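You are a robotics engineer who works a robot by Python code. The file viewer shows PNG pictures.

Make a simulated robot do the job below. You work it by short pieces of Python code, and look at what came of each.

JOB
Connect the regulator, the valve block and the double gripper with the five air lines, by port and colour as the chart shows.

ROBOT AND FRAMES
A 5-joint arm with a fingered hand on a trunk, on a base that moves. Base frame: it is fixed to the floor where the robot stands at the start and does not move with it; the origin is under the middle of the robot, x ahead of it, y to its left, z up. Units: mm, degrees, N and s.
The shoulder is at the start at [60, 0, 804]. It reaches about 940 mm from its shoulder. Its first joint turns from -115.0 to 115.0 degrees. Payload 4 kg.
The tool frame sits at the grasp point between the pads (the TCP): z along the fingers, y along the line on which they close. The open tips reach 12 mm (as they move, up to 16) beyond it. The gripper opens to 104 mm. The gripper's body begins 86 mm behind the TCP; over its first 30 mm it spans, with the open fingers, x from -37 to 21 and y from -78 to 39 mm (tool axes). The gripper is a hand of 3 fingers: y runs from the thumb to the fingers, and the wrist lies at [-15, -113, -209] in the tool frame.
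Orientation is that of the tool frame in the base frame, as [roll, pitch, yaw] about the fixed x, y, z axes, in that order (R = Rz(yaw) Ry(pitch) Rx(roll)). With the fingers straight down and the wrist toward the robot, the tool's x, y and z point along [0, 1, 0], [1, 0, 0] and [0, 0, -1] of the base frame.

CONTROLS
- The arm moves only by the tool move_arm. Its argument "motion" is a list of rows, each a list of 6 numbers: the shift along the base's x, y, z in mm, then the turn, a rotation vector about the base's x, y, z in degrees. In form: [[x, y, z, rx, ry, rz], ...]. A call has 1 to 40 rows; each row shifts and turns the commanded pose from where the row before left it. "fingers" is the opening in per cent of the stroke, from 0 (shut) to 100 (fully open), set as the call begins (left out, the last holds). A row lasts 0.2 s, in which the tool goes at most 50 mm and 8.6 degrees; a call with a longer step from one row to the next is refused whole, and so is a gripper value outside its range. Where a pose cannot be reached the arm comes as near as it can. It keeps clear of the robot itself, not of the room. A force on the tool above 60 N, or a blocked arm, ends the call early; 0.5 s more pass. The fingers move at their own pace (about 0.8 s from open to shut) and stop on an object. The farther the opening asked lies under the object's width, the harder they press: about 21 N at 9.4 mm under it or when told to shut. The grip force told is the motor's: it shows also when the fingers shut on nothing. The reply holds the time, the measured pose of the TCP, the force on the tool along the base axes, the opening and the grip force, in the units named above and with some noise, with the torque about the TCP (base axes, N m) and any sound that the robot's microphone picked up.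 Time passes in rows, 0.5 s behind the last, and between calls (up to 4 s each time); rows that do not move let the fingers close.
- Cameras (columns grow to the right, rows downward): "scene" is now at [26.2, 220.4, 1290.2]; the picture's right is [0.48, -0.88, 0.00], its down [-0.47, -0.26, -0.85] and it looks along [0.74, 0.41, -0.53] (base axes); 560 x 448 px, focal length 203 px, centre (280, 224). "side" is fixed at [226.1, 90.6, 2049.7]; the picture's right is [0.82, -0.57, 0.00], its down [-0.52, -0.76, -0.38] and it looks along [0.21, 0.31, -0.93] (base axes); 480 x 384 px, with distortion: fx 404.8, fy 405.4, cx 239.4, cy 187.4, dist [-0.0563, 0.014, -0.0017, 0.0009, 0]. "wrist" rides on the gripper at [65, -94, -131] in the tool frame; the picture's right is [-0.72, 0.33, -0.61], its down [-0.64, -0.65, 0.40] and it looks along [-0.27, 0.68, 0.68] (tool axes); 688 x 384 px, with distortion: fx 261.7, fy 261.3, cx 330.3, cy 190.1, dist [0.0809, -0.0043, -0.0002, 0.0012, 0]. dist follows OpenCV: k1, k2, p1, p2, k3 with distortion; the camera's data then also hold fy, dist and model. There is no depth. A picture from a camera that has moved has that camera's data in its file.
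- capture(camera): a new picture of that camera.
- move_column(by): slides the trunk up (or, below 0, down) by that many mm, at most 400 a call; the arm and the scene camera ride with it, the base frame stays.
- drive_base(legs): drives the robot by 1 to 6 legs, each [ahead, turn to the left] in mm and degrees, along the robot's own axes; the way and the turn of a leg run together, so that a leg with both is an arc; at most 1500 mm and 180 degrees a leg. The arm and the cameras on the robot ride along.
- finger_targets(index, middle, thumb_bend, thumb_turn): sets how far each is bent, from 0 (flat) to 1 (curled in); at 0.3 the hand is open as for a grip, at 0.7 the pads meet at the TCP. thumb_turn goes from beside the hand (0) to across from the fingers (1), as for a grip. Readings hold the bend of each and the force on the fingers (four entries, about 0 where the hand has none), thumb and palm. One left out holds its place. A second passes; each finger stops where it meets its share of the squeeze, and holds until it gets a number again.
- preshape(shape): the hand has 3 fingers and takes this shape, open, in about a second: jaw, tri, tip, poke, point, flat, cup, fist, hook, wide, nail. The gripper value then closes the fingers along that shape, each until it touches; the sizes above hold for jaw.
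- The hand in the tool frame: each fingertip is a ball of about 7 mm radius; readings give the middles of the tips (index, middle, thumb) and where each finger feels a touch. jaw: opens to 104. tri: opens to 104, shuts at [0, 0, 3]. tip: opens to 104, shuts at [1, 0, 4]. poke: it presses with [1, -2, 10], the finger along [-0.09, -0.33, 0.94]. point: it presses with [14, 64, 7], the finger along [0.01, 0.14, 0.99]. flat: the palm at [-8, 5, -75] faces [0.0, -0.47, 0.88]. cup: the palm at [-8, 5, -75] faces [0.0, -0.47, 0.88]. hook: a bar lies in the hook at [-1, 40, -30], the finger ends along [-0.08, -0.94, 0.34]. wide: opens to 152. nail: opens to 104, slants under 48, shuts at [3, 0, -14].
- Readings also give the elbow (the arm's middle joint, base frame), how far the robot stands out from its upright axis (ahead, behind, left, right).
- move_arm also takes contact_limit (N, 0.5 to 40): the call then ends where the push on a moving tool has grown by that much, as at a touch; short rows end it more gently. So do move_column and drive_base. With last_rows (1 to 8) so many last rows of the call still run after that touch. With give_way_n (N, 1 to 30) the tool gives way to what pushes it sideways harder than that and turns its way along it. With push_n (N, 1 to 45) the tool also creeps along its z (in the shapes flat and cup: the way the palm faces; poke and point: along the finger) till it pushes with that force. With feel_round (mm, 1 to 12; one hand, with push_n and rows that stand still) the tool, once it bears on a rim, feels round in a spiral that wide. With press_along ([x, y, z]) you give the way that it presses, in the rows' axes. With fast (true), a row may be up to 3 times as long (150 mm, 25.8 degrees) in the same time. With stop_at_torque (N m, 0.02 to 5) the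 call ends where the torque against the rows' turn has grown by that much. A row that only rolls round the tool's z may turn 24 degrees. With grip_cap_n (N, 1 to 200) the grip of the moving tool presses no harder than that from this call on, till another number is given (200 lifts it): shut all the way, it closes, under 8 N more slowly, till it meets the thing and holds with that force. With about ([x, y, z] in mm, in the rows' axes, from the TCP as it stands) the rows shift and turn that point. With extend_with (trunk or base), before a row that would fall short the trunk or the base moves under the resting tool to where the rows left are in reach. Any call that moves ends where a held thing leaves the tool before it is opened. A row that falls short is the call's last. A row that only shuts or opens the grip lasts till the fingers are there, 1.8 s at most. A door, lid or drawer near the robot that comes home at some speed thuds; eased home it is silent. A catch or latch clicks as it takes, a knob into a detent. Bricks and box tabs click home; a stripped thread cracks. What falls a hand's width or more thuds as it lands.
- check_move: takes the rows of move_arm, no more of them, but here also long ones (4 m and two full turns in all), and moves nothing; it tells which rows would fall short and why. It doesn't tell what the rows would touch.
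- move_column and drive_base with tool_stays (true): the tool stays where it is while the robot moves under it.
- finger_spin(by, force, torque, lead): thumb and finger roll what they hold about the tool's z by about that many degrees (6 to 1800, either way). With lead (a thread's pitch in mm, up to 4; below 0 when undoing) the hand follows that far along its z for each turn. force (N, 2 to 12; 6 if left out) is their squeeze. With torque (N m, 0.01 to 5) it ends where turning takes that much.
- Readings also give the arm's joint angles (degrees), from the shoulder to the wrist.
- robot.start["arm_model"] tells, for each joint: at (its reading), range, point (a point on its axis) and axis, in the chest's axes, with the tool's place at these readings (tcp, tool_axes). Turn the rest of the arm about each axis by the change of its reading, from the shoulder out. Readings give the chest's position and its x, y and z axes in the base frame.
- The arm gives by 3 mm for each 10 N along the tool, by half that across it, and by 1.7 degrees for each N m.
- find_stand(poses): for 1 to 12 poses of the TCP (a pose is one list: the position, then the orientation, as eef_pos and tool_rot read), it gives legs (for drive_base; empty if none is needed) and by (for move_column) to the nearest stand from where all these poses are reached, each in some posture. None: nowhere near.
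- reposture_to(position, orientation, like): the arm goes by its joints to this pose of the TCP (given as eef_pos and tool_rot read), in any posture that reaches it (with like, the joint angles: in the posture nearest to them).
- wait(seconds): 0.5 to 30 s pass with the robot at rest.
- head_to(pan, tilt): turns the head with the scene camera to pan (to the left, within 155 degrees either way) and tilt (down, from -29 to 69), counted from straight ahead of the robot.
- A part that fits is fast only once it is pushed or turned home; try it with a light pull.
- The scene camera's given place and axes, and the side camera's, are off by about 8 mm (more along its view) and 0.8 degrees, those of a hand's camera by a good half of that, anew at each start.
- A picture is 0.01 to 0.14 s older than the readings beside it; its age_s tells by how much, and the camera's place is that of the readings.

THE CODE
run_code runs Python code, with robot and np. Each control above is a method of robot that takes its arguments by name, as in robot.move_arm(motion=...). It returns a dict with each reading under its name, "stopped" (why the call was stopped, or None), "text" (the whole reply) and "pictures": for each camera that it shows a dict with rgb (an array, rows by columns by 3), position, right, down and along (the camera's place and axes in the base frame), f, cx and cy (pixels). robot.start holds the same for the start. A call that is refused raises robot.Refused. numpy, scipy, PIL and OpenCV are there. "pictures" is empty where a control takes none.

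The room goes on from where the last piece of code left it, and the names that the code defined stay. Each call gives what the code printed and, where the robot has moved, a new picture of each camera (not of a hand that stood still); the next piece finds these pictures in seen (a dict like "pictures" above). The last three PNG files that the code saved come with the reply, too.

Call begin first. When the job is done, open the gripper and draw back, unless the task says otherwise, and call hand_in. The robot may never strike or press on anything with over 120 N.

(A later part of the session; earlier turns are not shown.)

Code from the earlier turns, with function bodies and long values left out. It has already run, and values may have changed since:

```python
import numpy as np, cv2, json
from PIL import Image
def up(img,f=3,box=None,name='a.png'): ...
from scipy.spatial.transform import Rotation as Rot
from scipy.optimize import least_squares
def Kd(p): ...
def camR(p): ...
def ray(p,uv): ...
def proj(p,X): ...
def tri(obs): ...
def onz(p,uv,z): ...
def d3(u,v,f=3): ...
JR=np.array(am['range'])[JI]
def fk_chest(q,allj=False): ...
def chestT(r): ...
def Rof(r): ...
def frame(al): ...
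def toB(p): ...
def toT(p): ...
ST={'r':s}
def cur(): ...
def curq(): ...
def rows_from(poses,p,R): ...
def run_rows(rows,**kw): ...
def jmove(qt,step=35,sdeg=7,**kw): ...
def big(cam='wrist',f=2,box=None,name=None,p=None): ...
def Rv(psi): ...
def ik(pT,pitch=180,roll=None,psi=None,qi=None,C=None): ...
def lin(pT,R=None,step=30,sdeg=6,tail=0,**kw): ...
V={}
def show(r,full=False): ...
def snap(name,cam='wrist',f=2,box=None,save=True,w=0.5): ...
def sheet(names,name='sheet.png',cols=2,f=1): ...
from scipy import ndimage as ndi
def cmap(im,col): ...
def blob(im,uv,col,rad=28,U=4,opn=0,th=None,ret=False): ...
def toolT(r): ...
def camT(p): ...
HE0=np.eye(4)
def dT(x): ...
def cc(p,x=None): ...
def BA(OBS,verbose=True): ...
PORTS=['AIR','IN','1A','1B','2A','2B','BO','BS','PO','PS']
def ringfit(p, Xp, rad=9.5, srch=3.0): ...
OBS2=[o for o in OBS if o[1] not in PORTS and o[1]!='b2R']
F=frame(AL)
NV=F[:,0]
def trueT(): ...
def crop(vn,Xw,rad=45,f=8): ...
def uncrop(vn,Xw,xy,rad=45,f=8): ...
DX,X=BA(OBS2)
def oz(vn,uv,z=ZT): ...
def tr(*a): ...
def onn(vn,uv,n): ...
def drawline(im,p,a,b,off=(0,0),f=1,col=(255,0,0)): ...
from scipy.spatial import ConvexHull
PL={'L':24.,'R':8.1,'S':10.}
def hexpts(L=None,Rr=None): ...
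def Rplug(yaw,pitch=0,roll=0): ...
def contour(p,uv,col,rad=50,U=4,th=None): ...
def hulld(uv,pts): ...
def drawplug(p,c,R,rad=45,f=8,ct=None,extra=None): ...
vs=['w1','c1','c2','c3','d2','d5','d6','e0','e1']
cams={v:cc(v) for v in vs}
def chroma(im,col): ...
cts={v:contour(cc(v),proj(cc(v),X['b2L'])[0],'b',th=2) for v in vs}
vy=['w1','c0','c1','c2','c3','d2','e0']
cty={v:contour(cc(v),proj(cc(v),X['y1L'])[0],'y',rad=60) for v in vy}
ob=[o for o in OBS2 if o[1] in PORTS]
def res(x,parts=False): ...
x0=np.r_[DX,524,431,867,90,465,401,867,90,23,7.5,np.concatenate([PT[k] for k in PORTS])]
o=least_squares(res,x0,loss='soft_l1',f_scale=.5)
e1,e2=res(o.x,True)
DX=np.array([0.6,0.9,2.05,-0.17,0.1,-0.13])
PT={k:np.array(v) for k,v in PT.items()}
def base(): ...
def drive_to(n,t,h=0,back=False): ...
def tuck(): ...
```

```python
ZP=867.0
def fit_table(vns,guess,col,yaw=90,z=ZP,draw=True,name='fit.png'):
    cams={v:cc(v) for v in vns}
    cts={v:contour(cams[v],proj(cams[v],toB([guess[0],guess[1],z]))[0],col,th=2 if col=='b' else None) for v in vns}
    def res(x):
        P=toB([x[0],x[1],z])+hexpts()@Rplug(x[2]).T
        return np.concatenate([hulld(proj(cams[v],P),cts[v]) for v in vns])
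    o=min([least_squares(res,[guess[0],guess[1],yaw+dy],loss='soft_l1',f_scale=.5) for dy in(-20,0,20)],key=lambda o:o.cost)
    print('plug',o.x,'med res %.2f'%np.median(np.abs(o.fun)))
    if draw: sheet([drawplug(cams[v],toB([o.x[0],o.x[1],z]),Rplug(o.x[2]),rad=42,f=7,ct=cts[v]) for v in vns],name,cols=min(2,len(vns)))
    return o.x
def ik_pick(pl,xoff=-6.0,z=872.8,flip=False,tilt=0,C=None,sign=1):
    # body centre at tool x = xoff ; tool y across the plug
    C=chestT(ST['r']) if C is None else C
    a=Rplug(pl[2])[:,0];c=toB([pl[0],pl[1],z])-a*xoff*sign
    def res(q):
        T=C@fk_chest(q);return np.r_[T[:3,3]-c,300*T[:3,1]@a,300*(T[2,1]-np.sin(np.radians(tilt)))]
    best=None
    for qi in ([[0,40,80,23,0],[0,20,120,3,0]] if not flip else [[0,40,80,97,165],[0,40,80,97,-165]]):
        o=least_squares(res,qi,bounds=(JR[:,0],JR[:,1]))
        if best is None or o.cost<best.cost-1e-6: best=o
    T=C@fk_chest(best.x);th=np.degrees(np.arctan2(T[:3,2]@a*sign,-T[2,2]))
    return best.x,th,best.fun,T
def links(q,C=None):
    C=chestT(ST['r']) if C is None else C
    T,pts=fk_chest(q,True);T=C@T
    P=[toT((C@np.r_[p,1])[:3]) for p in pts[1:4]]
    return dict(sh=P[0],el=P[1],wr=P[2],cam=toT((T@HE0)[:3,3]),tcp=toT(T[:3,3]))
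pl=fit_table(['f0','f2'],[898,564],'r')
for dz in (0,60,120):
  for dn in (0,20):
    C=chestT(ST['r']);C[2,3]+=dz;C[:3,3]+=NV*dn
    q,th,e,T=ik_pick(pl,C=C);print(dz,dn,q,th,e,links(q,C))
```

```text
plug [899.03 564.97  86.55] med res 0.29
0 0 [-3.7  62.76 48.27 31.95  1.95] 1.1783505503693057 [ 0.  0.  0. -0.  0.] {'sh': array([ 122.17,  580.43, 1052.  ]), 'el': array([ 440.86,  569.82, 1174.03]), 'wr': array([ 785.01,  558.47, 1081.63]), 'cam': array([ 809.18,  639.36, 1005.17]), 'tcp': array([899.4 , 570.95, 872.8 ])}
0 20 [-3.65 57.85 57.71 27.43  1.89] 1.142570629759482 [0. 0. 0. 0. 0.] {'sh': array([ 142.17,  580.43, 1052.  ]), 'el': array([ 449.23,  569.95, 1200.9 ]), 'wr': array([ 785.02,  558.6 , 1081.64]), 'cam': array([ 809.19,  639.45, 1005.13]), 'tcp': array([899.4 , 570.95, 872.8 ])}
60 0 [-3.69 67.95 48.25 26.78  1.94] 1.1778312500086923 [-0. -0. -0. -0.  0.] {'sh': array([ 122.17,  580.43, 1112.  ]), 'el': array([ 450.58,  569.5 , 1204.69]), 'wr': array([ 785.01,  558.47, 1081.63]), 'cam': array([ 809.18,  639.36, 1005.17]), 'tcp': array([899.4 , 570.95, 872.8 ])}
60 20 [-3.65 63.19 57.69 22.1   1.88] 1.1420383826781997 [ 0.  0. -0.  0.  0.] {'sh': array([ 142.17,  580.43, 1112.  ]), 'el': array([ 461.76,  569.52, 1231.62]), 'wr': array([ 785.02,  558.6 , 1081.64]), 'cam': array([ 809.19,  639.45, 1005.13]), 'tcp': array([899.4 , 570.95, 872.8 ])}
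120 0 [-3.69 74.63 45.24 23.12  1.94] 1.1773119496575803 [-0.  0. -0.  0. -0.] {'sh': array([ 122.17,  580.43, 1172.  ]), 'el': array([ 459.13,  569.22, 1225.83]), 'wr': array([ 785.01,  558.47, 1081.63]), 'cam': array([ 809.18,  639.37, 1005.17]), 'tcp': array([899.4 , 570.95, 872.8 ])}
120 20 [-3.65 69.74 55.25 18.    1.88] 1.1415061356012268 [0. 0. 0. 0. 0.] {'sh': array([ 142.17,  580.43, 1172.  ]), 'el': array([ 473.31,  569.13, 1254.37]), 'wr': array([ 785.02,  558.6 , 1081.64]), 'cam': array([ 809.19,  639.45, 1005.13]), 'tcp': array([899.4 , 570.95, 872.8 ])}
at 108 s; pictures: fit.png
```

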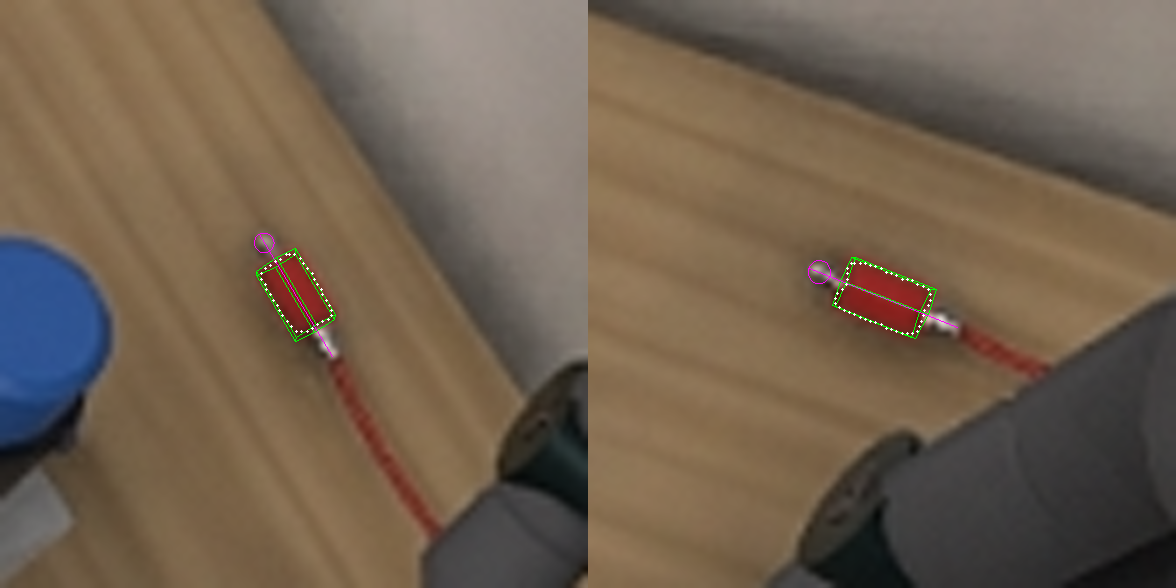

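```python
hm=np.zeros((384,688),np.uint8);cv2.fillPoly(hm,[np.array([(280,250),(305,190),(350,145),(400,110),(470,110),(688,150),(688,384),(520,384),(455,285),(370,320),(290,310)])],1)
def rectn(vn,n_,ts,zs):
    p=cc(vn);T_,Z_=np.meshgrid(ts,zs);P=np.c_[np.full(T_.size,n_),T_.ravel(),Z_.ravel()]@F.T
    uv=proj(p,P).reshape(*T_.shape,2).astype(np.float32)
    g=cv2.cvtColor(p['rgb'],cv2.COLOR_RGB2GRAY).astype(np.float32);g=cv2.GaussianBlur(g,(0,0),1.2);g[hm>0]=np.nan
    im=cv2.remap(g,uv[...,0],uv[...,1],cv2.INTER_LINEAR,borderValue=np.nan)
    im[(((P-p['position'])@p['along'])<20).reshape(T_.shape)]=np.nan
    m=np.isfinite(im);i0=np.where(m,im,0);lp=ndi.gaussian_filter(i0,7)/(ndi.gaussian_filter(m*1.,7)+1e-6)
    return np.where(ndi.binary_erosion(m,iterations=8),(im-lp)/lp,np.nan)
for a,b,ts in (('f3','f4',np.arange(-500,0,2.)),('f4','f5',np.arange(-500,0,2.)),('f3','f5',np.arange(-500,0,2.)),('f0','f1',np.arange(560,1000,2.))):
    zs=np.arange(910,1300,2.);out=[]
    for n_ in range(940,1060,10):
        A=rectn(a,n_,ts,zs);B=rectn(b,n_,ts,zs);m=np.isfinite(A+B)
        out.append(np.corrcoef(A[m],B[m])[0,1])
    print(a,b,m.sum(),np.array(out))
print(list(range(940,1060,10)))
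```

```text
f3 f4 4462 [0.7  0.56 0.15 0.18 0.27 0.31 0.31 0.29 0.25 0.19 0.16 0.09]
numpy/lib/_function_base_impl.py:571: RuntimeWarning: Mean of empty slice.
  avg = a.mean(axis, **keepdims_kw)
numpy/_core/_methods.py:136: RuntimeWarning: invalid value encountered in divide
  ret = um.true_divide(
numpy/lib/_function_base_impl.py:3057: RuntimeWarning: Degrees of freedom <= 0 for slice
  c = cov(x, y, rowvar, dtype=dtype)
numpy/lib/_function_base_impl.py:2914: RuntimeWarning: divide by zero encountered in divide
  c *= np.true_divide(1, fact)
numpy/lib/_function_base_impl.py:2914: RuntimeWarning: invalid value encountered in multiply
  c *= np.true_divide(1, fact)
f4 f5 0 [nan nan nan nan nan nan nan nan nan nan nan nan]
f3 f5 0 [ 0.41  0.44  0.45 -0.18 -0.19  0.04  0.18  0.39  0.59   nan   nan   nan]
f0 f1 3067 [ 0.81  0.72  0.49  0.49  0.46  0.44  0.38  0.29  0.17  0.09  0.01 -0.03]
[940, 950, 960, 970, 980, 990, 1000, 1010, 1020, 1030, 1040, 1050]
at 108 s; pictures: none, as the robot has not moved
```

```python
C=chestT(ST['r'])
def camfromq(q,C=None):
    C=chestT(ST['r']) if C is None else C
    T=C@fk_chest(q)@HE0@dT(DX);p=dict(V['f0']);p['position']=T[:3,3];p['right'],p['down'],p['along']=T[:3,:3].T;return p
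best=[]
for roll in range(-170,171,10):
    for pt in (150,165,180):
        try: q=ik([130,1080,760],pitch=pt,roll=roll,qi=[-90,70,80,30,roll])
        except Exception as e: continue
        p=camfromq(q);P=toB([1000,950,0])
        if (P-p['position'])@p['along']>0:
            uv=proj(p,P)[0];best.append((np.linalg.norm(uv-[230,120]),q,uv,toT(p['position'])))
best.sort(key=lambda b:b[0])
for b in best[:4]: print(b)
qw=best[0][1];print(links(qw))
```

```text
(np.float64(221.32688780306273), array([-91.  ,  42.72, 105.21,  32.07, 100.  ]), array([402.16, -19.1 ]), array([ 149.64, 1141.01,  919.62]))
(np.float64(221.85808809196888), array([-91.47,  42.2 , 106.33,  31.46, 110.  ]), array([370.78, -51.47]), array([ 159.47, 1136.91,  919.62]))
(np.float64(223.51895052382753), array([-90.64,  43.32, 103.92,  32.76,  90.  ]), array([427.45,  15.24]), array([ 139.15, 1143.43,  919.62]))
(np.float64(225.9167614819304), array([-92.04,  41.78, 107.27,  30.95, 120.  ]), array([333.05, -81.05]), array([ 168.4 , 1131.32,  919.62]))
{'sh': array([ 122.16,  580.44, 1052.  ]), 'el': array([ 142.84,  837.33, 1275.93]), 'wr': array([ 160.4 , 1056.54,  995.32]), 'cam': array([ 150.06, 1142.51,  921.34]), 'tcp': array([ 130., 1080.,  760.])}
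at 108 s; pictures: none, as the robot has not moved
```

```python
show(robot.move_column(by=100))
q,th,e,T=ik_pick(pl,xoff=2);print(q,th,e);Rp=T[:3,:3];pp=toT(T[:3,3])
def ik_pose(pT,R,C=None,qi=None):
    C=chestT(ST['r']) if C is None else C
    def res(q):
        T=C@fk_chest(q);return np.r_[T[:3,3]-toB(pT),100*Rot.from_matrix(T[:3,:3]@R.T).as_rotvec()]
    o=least_squares(res,np.clip(curq() if qi is None else qi,JR[:,0]+.01,JR[:,1]-.01),bounds=(JR[:,0],JR[:,1]));return o.x,o.fun
qh,e=ik_pose([850,pp[1],1080],Rp,qi=q);print(qh,e)
jmove(qh,fingers=30)
lin([pp[0],pp[1],1000],step=8,contact_limit=3)
p=snap('g0')
```

```text
t110 tcp(ntz) [ 435.9   562.67 1356.2 ] F [-0.41  0.3  -0.8 ] op 30.1 gf 0.1 q [  0.6  -4.9  84.7 100.5  -0.2] stop: None
[-3.04 71.92 47.02 24.05  1.2 ] 0.7185223159496026 [ 0. -0. -0. -0. -0.]
[-2.87 44.74 63.68 34.57  1.07] [-0.01  0.01  0.   -0.13 -0.05 -0.1 ]
t114 tcp(ntz) [ 850.32  563.28 1081.1 ] F [ 0.33 -0.48  0.5 ] op 32.0 gf 0.0 q [-2.8 44.9 63.3 35.   1. ] stop: None
t118 tcp(ntz) [ 899.76  564.8  1000.2 ] F [ 0.23 -0.22 -0.1 ] op 32.0 gf 0.1 q [-3.1 60.9 47.2 35.   1.2] stop: None
at 119 s; pictures: scene, wrist, side, g0.png
```

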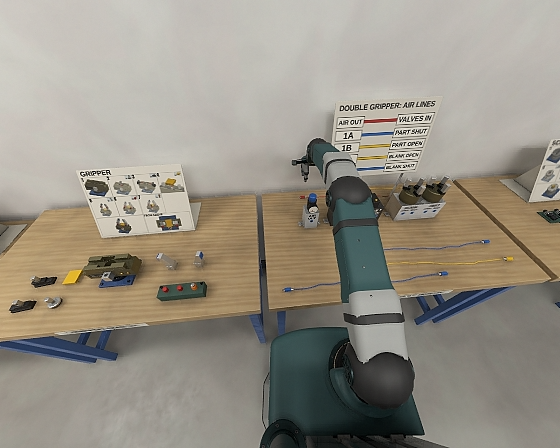

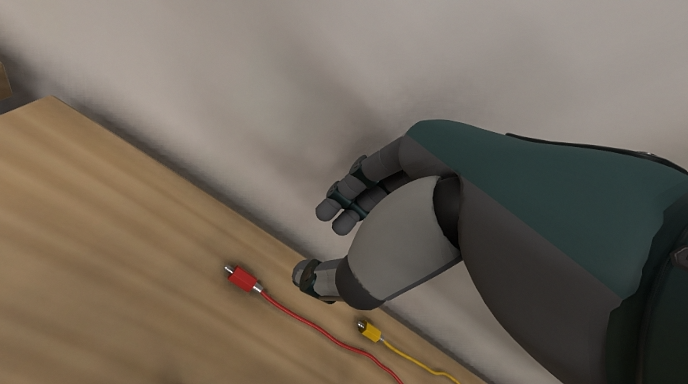

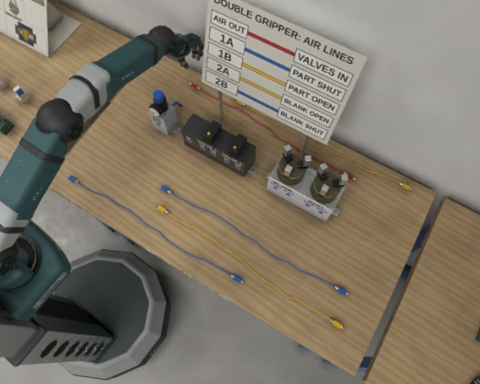

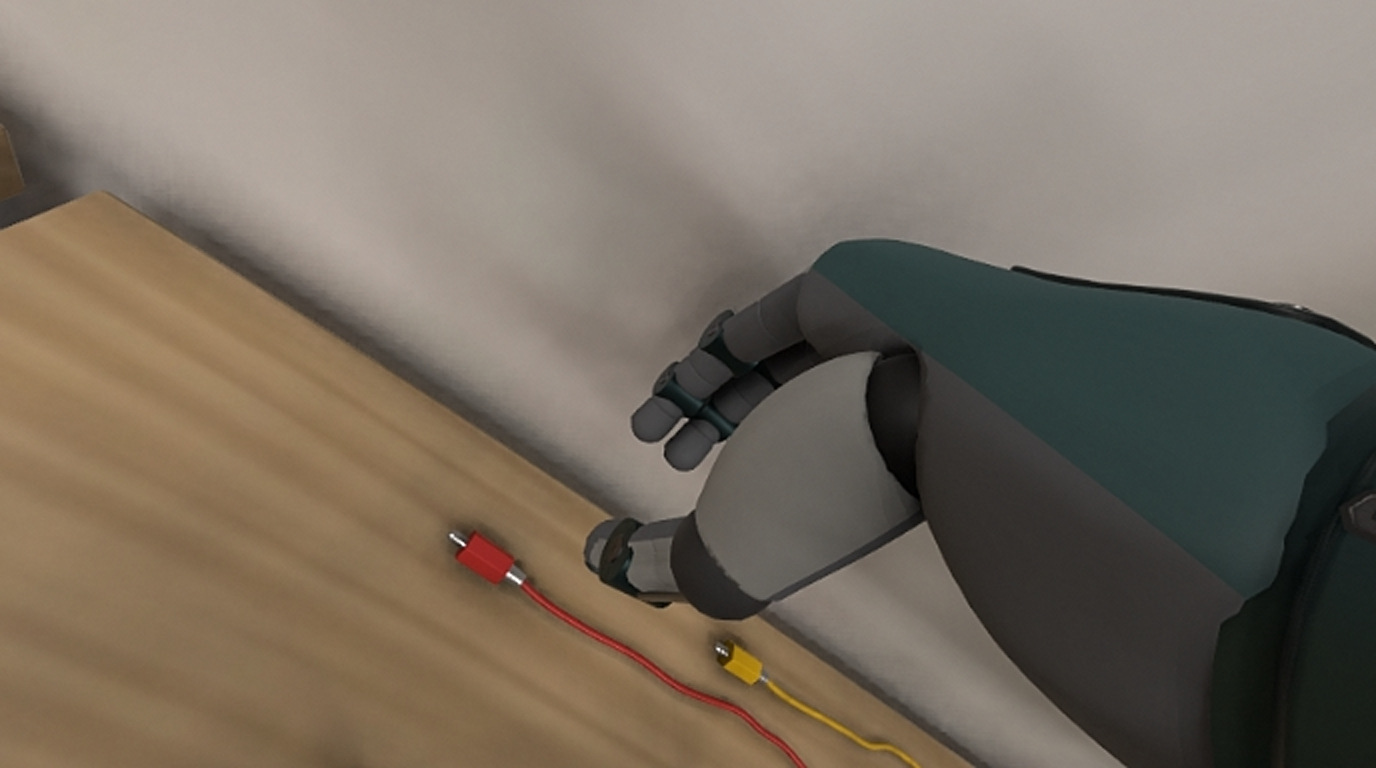

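```python
def cur():
    T=trueT();return T[:3,3].copy(),T[:3,:3].copy()
lin([pp[0],pp[1],908],R=Rp,step=8,contact_limit=3)
p=snap('g1')
pl=fit_table(['g1'],pl,'r',yaw=pl[2]);fit_table(['g0'],pl,'r',yaw=pl[2],draw=False)
```

```text
t123 tcp(ntz) [898.32 565.02 907.6 ] F [ 0.78 -0.69  0.2 ] op 32.0 gf 0.0 q [-3.1 68.1 48.7 26.3  1.3] stop: None
plug [897.92 564.17  87.34] med res 0.18
plug [897.97 564.7   85.32] med res 0.61
at 124 s; pictures: scene, wrist, side, g1.png, fit.png
```

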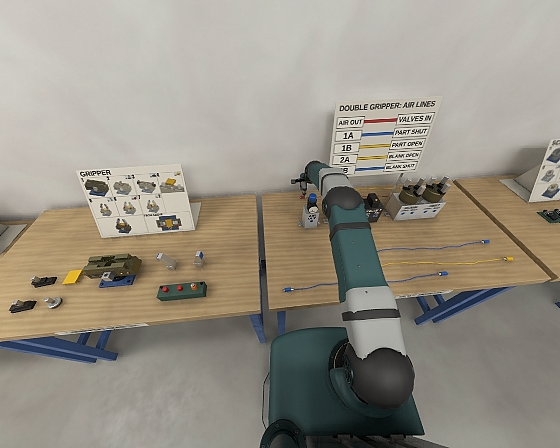

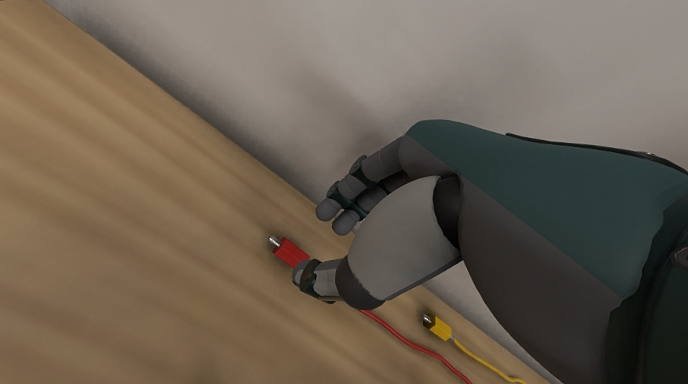

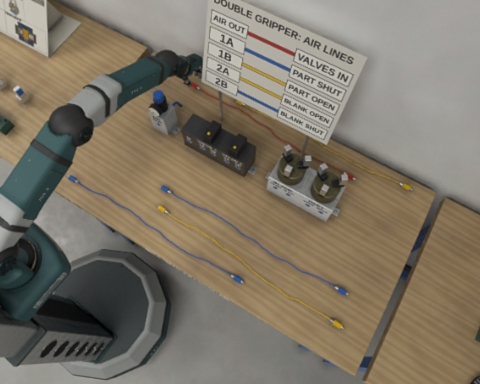

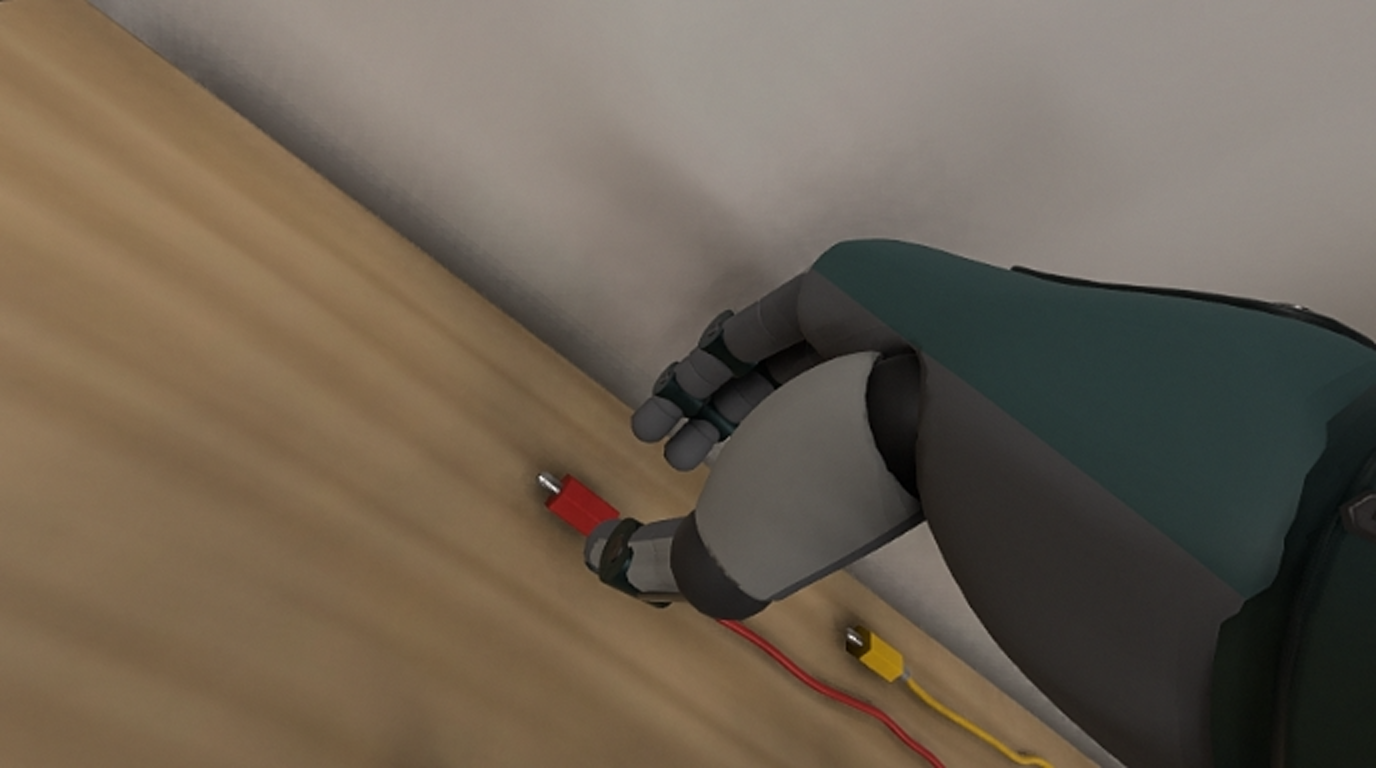

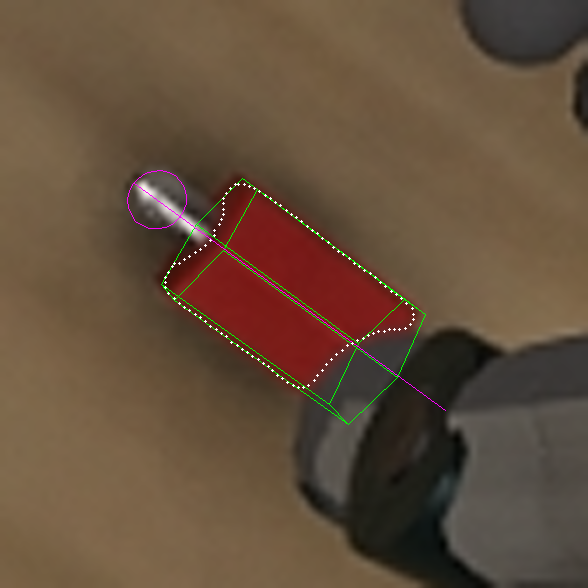

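```python
def tips_overlay(vn,rad=60,f=8):
    p=cc(vn);T=camT(V[vn])@np.linalg.inv(HE0);u,v=327,240
    im=cv2.resize(p['rgb'][v-rad:v+rad,u-rad:u+rad],None,fx=f,fy=f,interpolation=cv2.INTER_CUBIC)
    for t in V[vn]['r']['fingertips']:
        P=(T@np.r_[t,1])[:3];uv=(proj(p,P)[0]-[u-rad,v-rad]+.5)*f-.5;rr=7.3*p['f']/np.linalg.norm(P-p['position'])*f
        cv2.circle(im,tuple(map(int,np.round(uv))),int(rr),(0,255,255),1)
    return im
q,th,e,T=ik_pick(pl,xoff=1.5);Rp=T[:3,:3];pp=toT(T[:3,3])
lin(pp+[0,0,8],R=Rp,step=6,contact_limit=3);print(toT(cur()[0])-pp)
lin(pp,R=Rp,step=1.5,contact_limit=2.5);print(toT(cur()[0])-pp)
snap('g2',save=False)
r=show(robot.move_arm(motion=[[0]*6]*5,fingers=0));print(r['finger forces'],r['fingertips'])
snap('g3',save=False)
sheet([tips_overlay('g2',f=6),tips_overlay('g3',f=6)],'tips.png')
```

```text
t125 tcp(ntz) [901.65 562.94 879.4 ] F [ 0.49  0.11 -1.2 ] op 32.0 gf 0.1 q [-3.  71.5 47.1 24.1  0.5] stop: None
[ 1.01 -0.08  6.31]
t127 tcp(ntz) [899.42 561.66 871.9 ] F [0.17 0.36 0.2 ] op 32.0 gf 0.1 q [-3.  72.  47.1 23.9  0. ] stop: None
[ 0.88 -0.94 -1.35]
t129 tcp(ntz) [898.81 561.06 876.4 ] F [ 0.83 -0.6   7.8 ] op 8.5 gf 5.2 q [-3.  71.6 47.2 23.9  0. ] stop: None
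   >> mean force: [-0.22, -0.09, 3.0]
   >> touch: [[4.7, 4.1, 4.9], [-6.9, 4.7, 4.7], [0.6, -6.2, 5.1]]
[3.4, 1.4, 0.1, 0.1, 3.6, 0.1] [[6.9, 7.8, 3.1], [-10.8, 7.9, 3.5], [0.0, -10.9, 2.4]]
at 130 s; pictures: scene, wrist, side, tips.png
```

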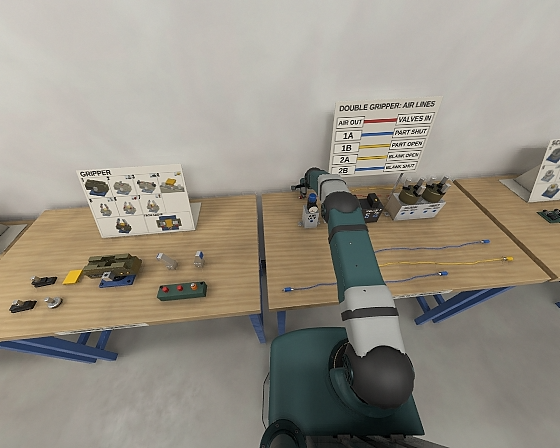

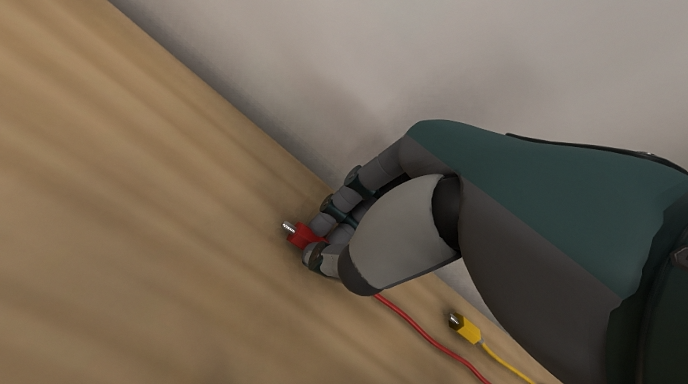

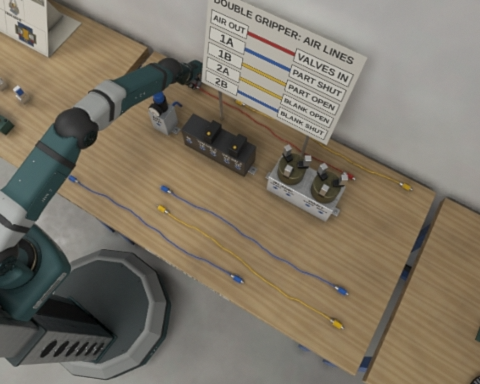

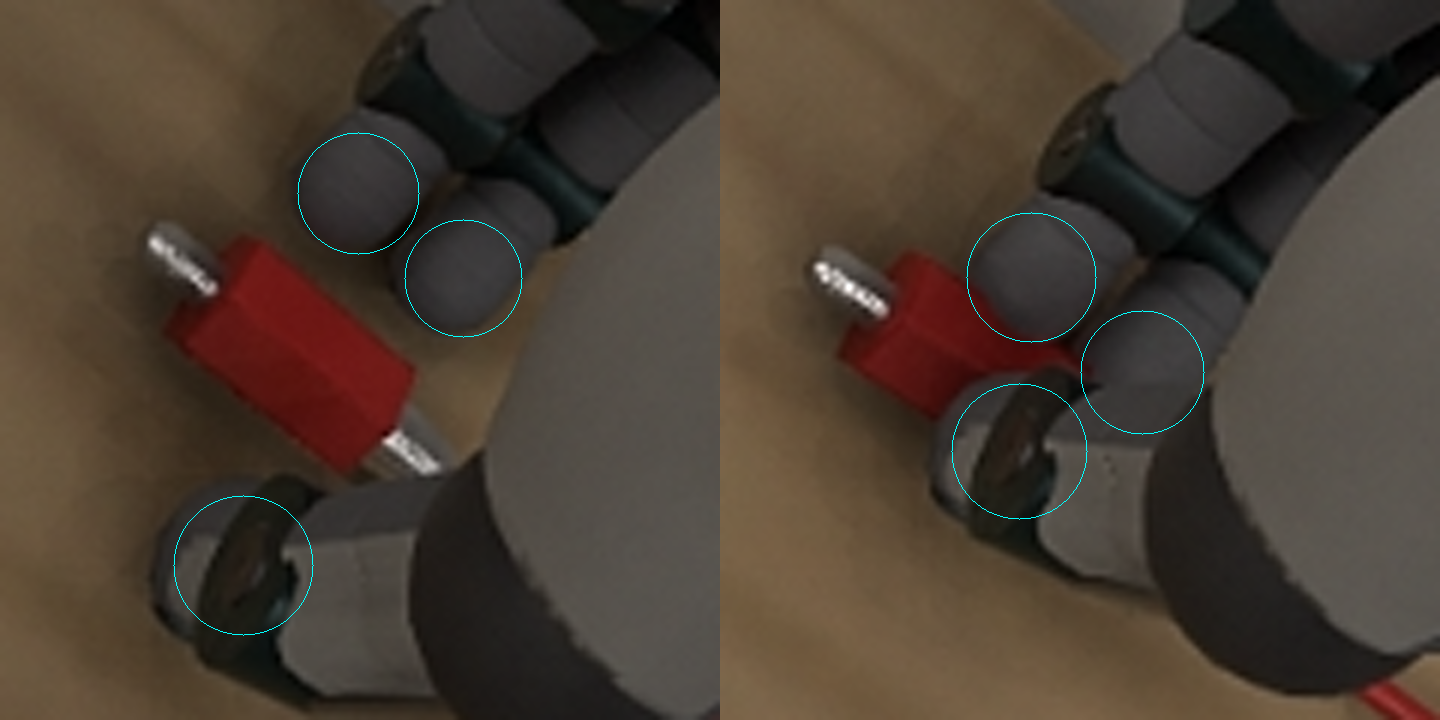

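```python
for v in('g2','g3'):
    T=camT(V[v])@np.linalg.inv(HE0);print(toT(T[:3,3]),V[v]['r']['finger forces'],V[v]['r']['fingertips'],V[v]['r']['bend'],V[v]['r']['contact_force'],V[v]['r']['ft_torque'])
a=fit_table(['g2'],pl,'r',yaw=pl[2],draw=False)
sheet([drawplug(cc(v),toB([a[0],a[1],ZP]),Rplug(a[2]),rad=35,f=10) for v in('g2','g3')],'fit.png')
r=show(robot.wait(seconds=1));print(r['finger forces'],r['fingertips'])
```

```text
[898.83 561.69 871.45] [0.1, 0.0, 0.0, 0.0, 0.0, 0.1] [[5.7, 22.5, 4.2], [-11.5, 22.9, 3.8], [0.1, -24.1, 3.5]] [0.58, 0.58, 0.58, 1.0] [-0.8, -0.5, -0.3] [0.01, 0.02, -0.02]
[899.25 561.   877.26] [3.9, 1.4, 0.0, 0.0, 2.9, 0.0] [[6.9, 7.8, 3.1], [-10.8, 7.9, 3.5], [0.0, -10.9, 2.4]] [0.7, 0.7, 0.66, 1.0] [0.9, 0.8, 6.5] [0.04, -0.02, -0.01]
plug [898.47 565.75  87.03] med res 0.45
t131 tcp(ntz) [898.9  561.02 876.  ] F [1.56 0.05 5.9 ] op 9.8 gf 4.5 q [-3.  71.7 47.1 23.9  0. ] stop: None
   >> mean force: [0.75, -0.05, 6.51]
   >> touch: [[4.9, 3.2, 4.9], [-6.9, 4.3, 4.8], [-0.2, -7.3, 6.2]]
[3.8, 1.4, 0.0, 0.1, 3.0, 0.1] [[6.9, 7.8, 3.1], [-10.8, 7.9, 3.5], [0.0, -10.9, 2.4]]
at 131 s; pictures: scene, wrist, side, fit.png
```

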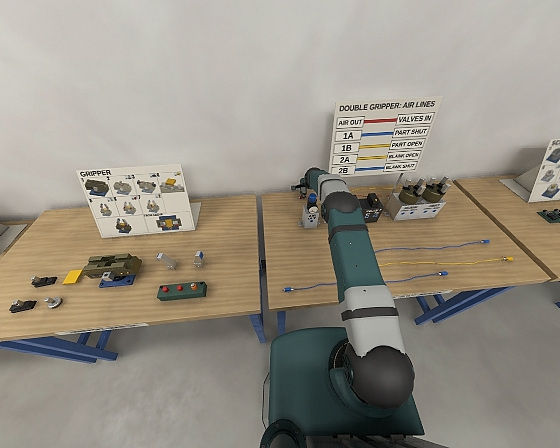

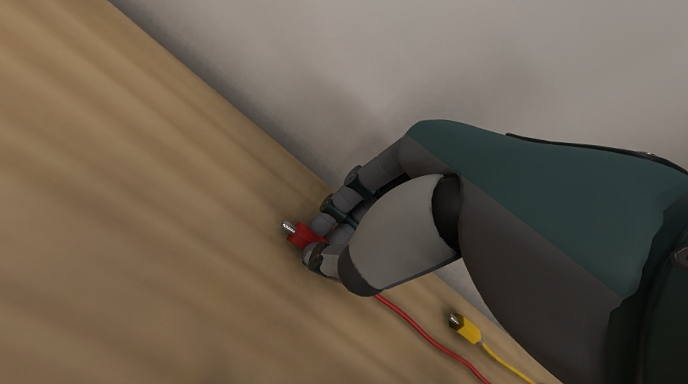

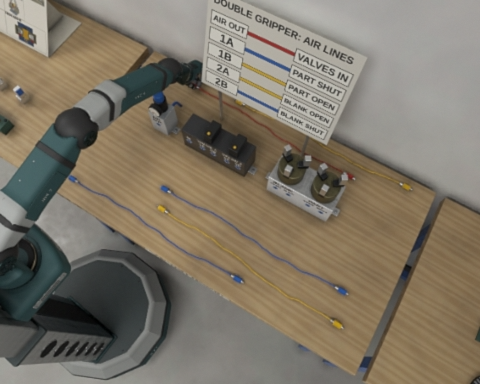

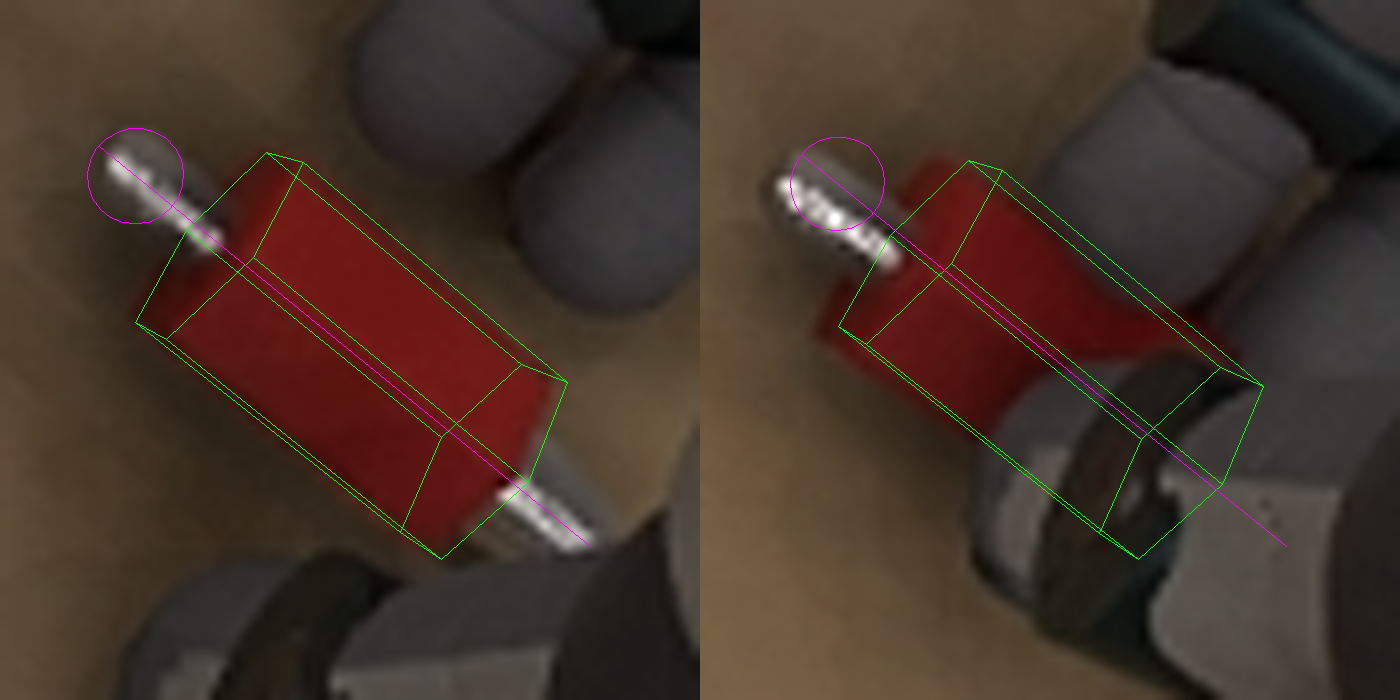

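```python
r=show(robot.move_arm(motion=[[0]*6]*3,fingers=30))
lin([898,563,1000],step=15)
lin([850,565,1040],step=15)
r=show(robot.preshape(shape='nail'));print(r['fingertips'],r['bend'])
names=[]
for f_ in (48,35,25,14,0):
    r=show(robot.move_arm(motion=[[0]*6]*3,fingers=f_));print(r['fingertips'],r['bend']);snap('n%d'%f_,save=False);names.append(tips_overlay('n%d'%f_,rad=70,f=3))
r=show(robot.move_arm(motion=[[0]*6]*3,fingers=26))
sheet(names,'tips.png',cols=3)
```

```text
t133 tcp(ntz) [899.07 561.16 876.9 ] F [ 0.36 -0.17 -0.2 ] op 31.1 gf 0.0 q [-3.  71.4 47.4 23.8  0. ] stop: None
   >> mean force: [0.04, -0.02, 0.4]
t135 tcp(ntz) [897.51 562.31 993.1 ] F [-0.58 -0.06 -0.1 ] op 31.1 gf 0.0 q [-3.  60.9 48.4 33.8  0.1] stop: None
t137 tcp(ntz) [ 848.73  565.33 1043.1 ] F [ 0.72 -1.32 -1.  ] op 31.1 gf 0.0 q [-3.  46.8 66.3 30.1  0.1] stop: None
t138 tcp(ntz) [ 848.77  565.43 1043.2 ] F [-0.11  0.49  1.  ] op 91.2 gf 0.1 q [-3.  46.8 66.1 30.2  0.1] stop: None
[[0.8, 57.8, 2.9], [-8.6, -2.5, -44.2], [0.1, -58.6, 2.0]] [0.32, 0.91, 0.35, 0.98]
t140 tcp(ntz) [ 848.77  565.43 1043.2 ] F [-0.01  0.45  0.2 ] op 49.8 gf 0.1 q [-3.  46.8 66.1 30.2  0.1] stop: None
   >> mean force: [0.08, -0.02, 0.35]
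[[1.1, 32.1, -12.4], [-8.9, -3.6, -47.1], [0.5, -32.8, -13.7]] [0.58, 0.93, 0.38, 1.0]
t142 tcp(ntz) [ 848.77  565.43 1043.2 ] F [ 0.41 -0.08  0.4 ] op 34.9 gf 0.0 q [-3.  46.8 66.1 30.2  0.1] stop: None
   >> mean force: [-0.24, 0.09, 0.01]
[[1.4, 25.7, -14.5], [-8.9, -3.6, -47.1], [1.2, -26.1, -14.8]] [0.67, 0.93, 0.47, 1.0]
t144 tcp(ntz) [ 848.77  565.43 1043.2 ] F [ 0.46 -0.43 -0.2 ] op 25.6 gf 0.0 q [-3.  46.8 66.1 30.2  0.1] stop: None
   >> mean force: [-0.1, 0.14, 0.03]
[[2.3, 19.3, -14.6], [-8.9, -3.6, -47.1], [2.9, -21.3, -15.7]] [0.71, 0.93, 0.5, 1.0]
t145 tcp(ntz) [ 848.77  565.43 1043.2 ] F [ 0.55 -0.47 -0.2 ] op 14.6 gf 0.0 q [-3.  46.8 66.1 30.2  0.1] stop: None
   >> mean force: [-0.06, 0.1, 0.26]
[[3.1, 14.9, -13.5], [-8.9, -3.6, -47.1], [2.0, -15.2, -14.4]] [0.73, 0.93, 0.5, 1.0]
t148 tcp(ntz) [ 848.77  565.43 1043.2 ] F [0.17 0.36 0.3 ] op 0.1 gf 21.4 q [-3.  46.8 66.1 30.2  0.1] stop: None
   >> mean force: [0.08, 0.09, 0.01]
[[3.4, 3.2, -13.9], [-8.1, -4.0, -49.8], [2.6, -6.8, -14.5]] [0.77, 0.95, 0.51, 1.0]
t150 tcp(ntz) [ 848.77  565.43 1043.2 ] F [-0.31  0.03  0.6 ] op 26.1 gf 0.1 q [-3.  46.8 66.1 30.2  0.1] stop: None
   >> mean force: [0.14, 0.14, -0.06]
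at 150 s; pictures: scene, wrist, side, tips.png
```

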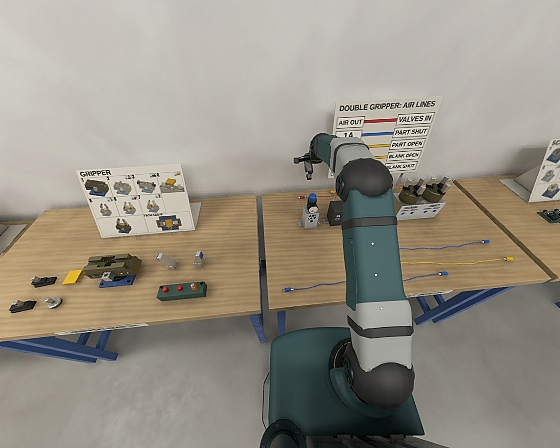

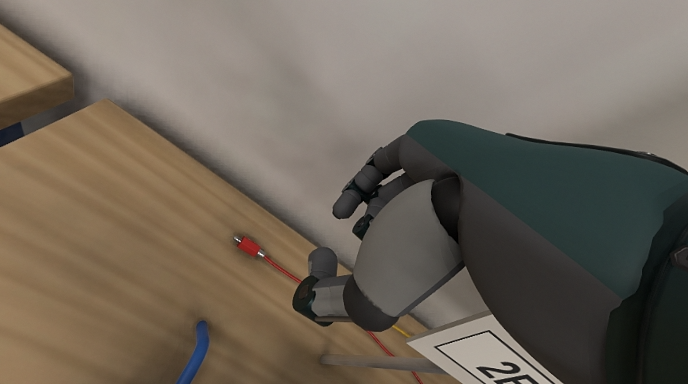

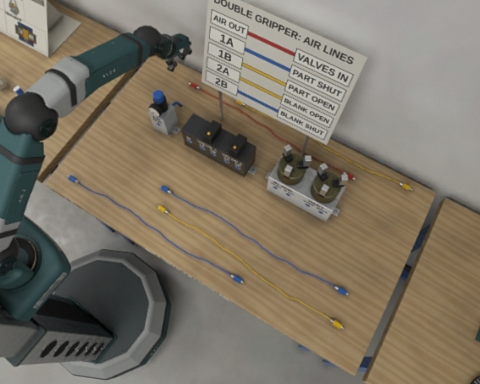

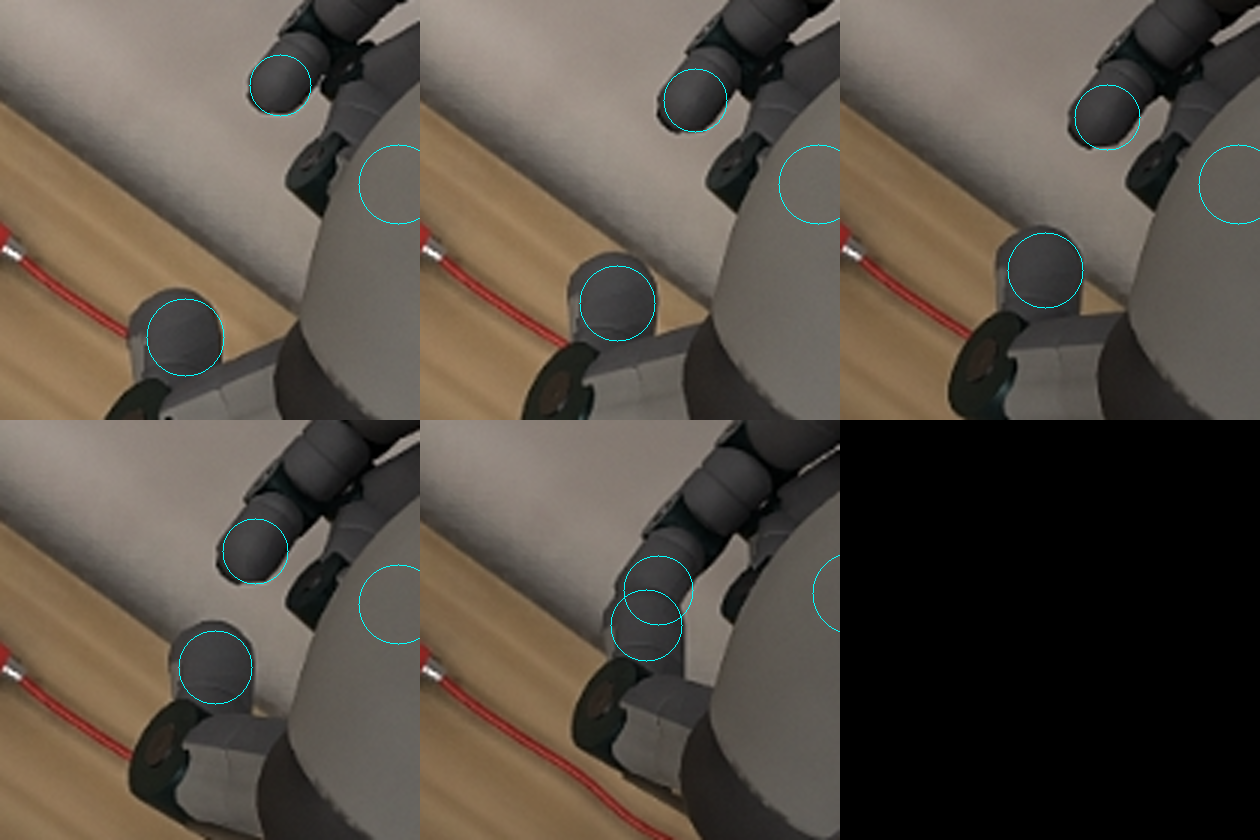

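```python
GP=np.array([2.6,-0.5,-14.5])
def ik_pick(pl,ax=0.0,z=867.5,flip=False,tilt=0,C=None,sign=1):
    # pinch point over the plug centre (ax>0: pinch farther to the rear)
    C=chestT(ST['r']) if C is None else C
    a=Rplug(pl[2])[:,0];c=toB([pl[0],pl[1],z])-a*ax
    def res(q):
        T=C@fk_chest(q);return np.r_[T[:3,3]+T[:3,:3]@GP-c,300*T[:3,1]@a,300*(T[2,1]-np.sin(np.radians(tilt)))]
    best=None
    for qi in ([[0,40,80,23,0],[0,20,120,3,0]] if not flip else [[0,40,80,97,165],[0,40,80,97,-165]]):
        o=least_squares(res,qi,bounds=(JR[:,0],JR[:,1]))
        if best is None or o.cost<best.cost-1e-6: best=o
    T=C@fk_chest(best.x);th=np.degrees(np.arctan2(T[:3,2]@a*sign,-T[2,2]))
    return best.x,th,best.fun,T
def gpz():
    p,R=cur();return toT(p+R@GP)
q,th,e,T=ik_pick([898.3,567,86]);Rp=T[:3,:3];pp=toT(T[:3,3]);print(q,th,e,links(q))
lin(pp+[0,0,130],R=Rp,step=8,contact_limit=3)
lin(pp+[0,0,50],R=Rp,step=8,contact_limit=3)
snap('g4');pl=fit_table(['g4'],[898.3,567],'r',yaw=86)
```

```text
[-3.11 74.4  45.75 22.83  1.97] 1.1897317461649057 [-0.  0. -0.  0. -0.] {'sh': array([ 122.42,  581.26, 1152.49]), 'el': array([ 459.07,  566.97, 1207.63]), 'wr': array([ 784.12,  553.24, 1061.77]), 'cam': array([809.07, 633.92, 985.33]), 'tcp': array([898.64, 564.67, 852.95])}
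t153 tcp(ntz) [898.57 566.78 981.6 ] F [ 0.48 -0.88 -0.7 ] op 26.1 gf 0.2 q [-3.2 61.5 49.  32.2  1.6] stop: None
t157 tcp(ntz) [900.83 563.54 900.9 ] F [ 0.88 -0.95  0.5 ] op 26.1 gf 0.1 q [-3.  69.4 47.3 26.3  1.8] stop: None
plug [898.69 566.12  90.95] med res 0.25
at 157 s; pictures: scene, wrist, side, g4.png, fit.png
```

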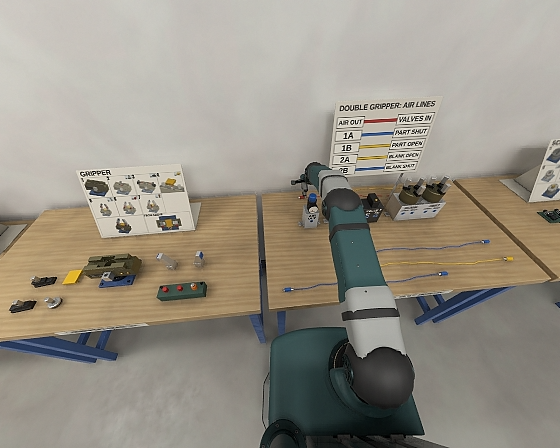

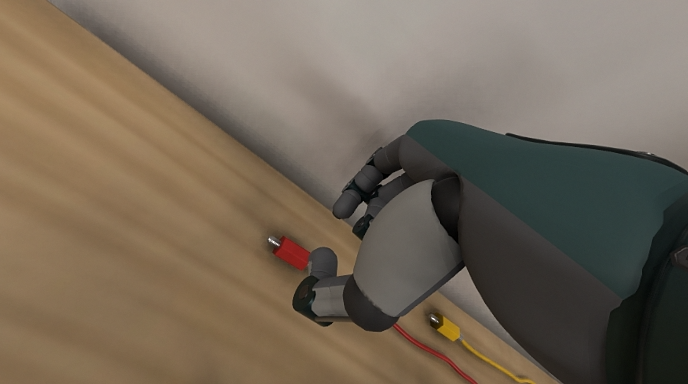

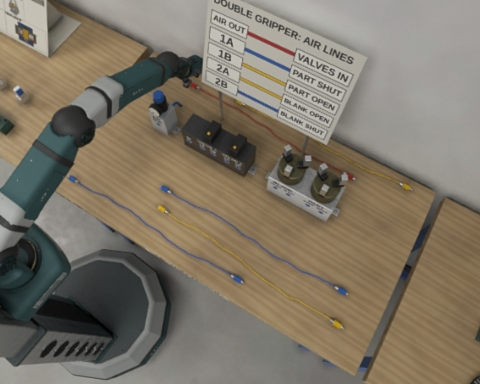

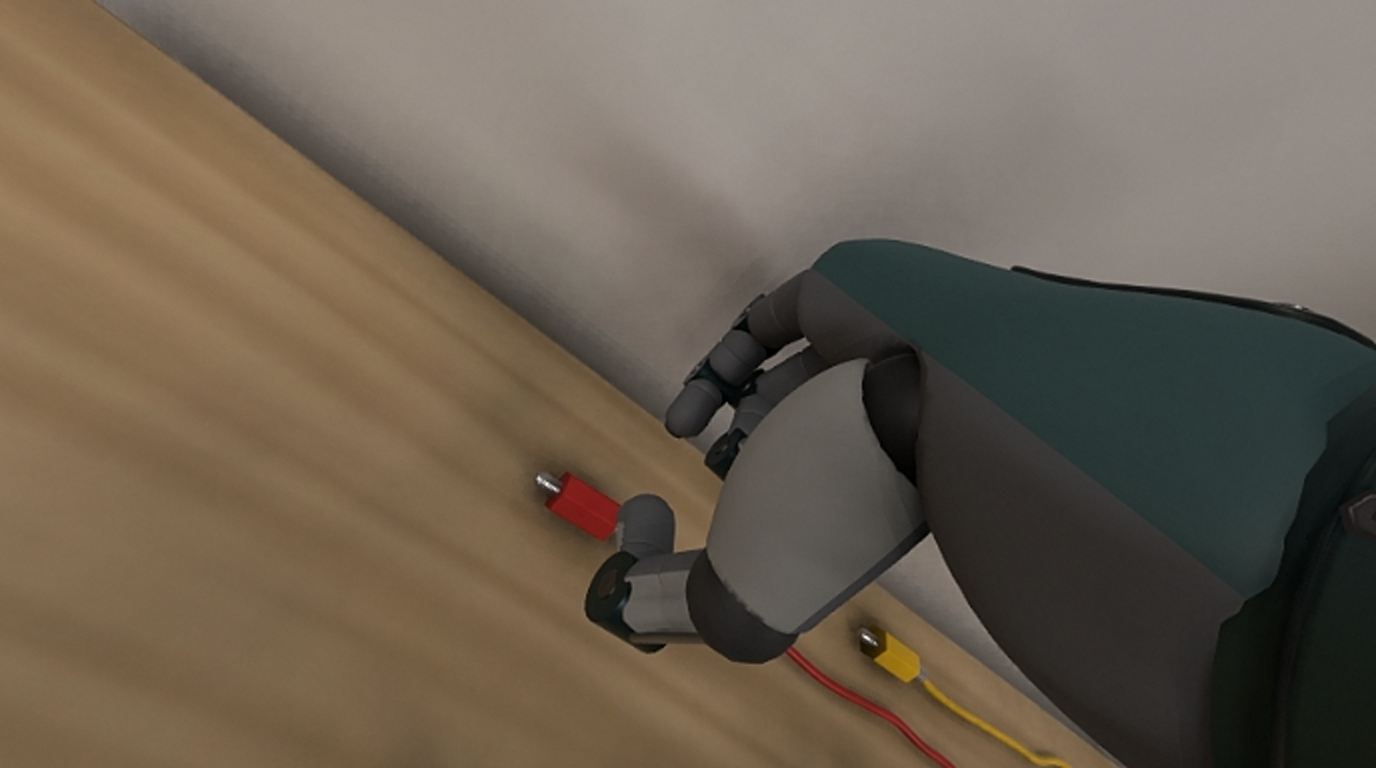

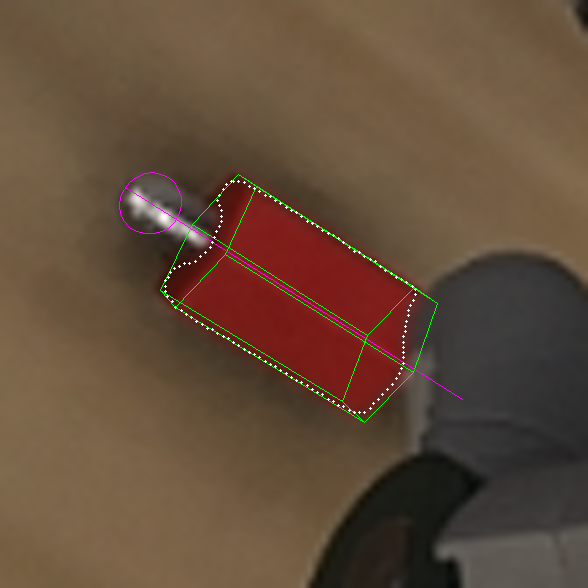

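```python
p=snap('sd','side',save=False,w=0);L=links(curq());print(L)
x0,y0,f=60,10,7
im=cv2.resize(p['rgb'][y0:160,x0:230],None,fx=f,fy=f,interpolation=cv2.INTER_CUBIC)
for k,rr in (('wr',40),('el',50),('cam',15)):
    P=toB(L[k]);uv=(proj(p,P)[0]-[x0,y0]+.5)*f;cv2.circle(im,tuple(map(int,uv)),int(rr*p['f']/((P-p['position'])@p['along'])*f),(255,0,0),1)
P=toB([723,560,1032]);uv=(proj(p,P)[0]-[x0,y0]+.5)*f;cv2.circle(im,tuple(map(int,uv)),int(17*p['f']/((P-p['position'])@p['along'])*f),(255,0,0),1)
Image.fromarray(im).save('sd.png')
print(tr(('f0',(257,177)),('c1',(485,12))),tr(('f0',(257,177)),('f1',(322,298))))
```

```text
{'sh': array([ 122.46,  581.35, 1152.49]), 'el': array([ 453.  ,  566.69, 1236.81]), 'wr': array([ 785.99,  552.01, 1110.24]), 'cam': array([ 810.72,  632.57, 1033.6 ]), 'tcp': array([900.03, 563.15, 901.15])}
(array([ 723.81,  559.74, 1032.01]), [2.0, 2.0]) (array([ 721.11,  562.03, 1028.32]), [3.3, 3.3])
at 157 s; pictures: sd.png
```

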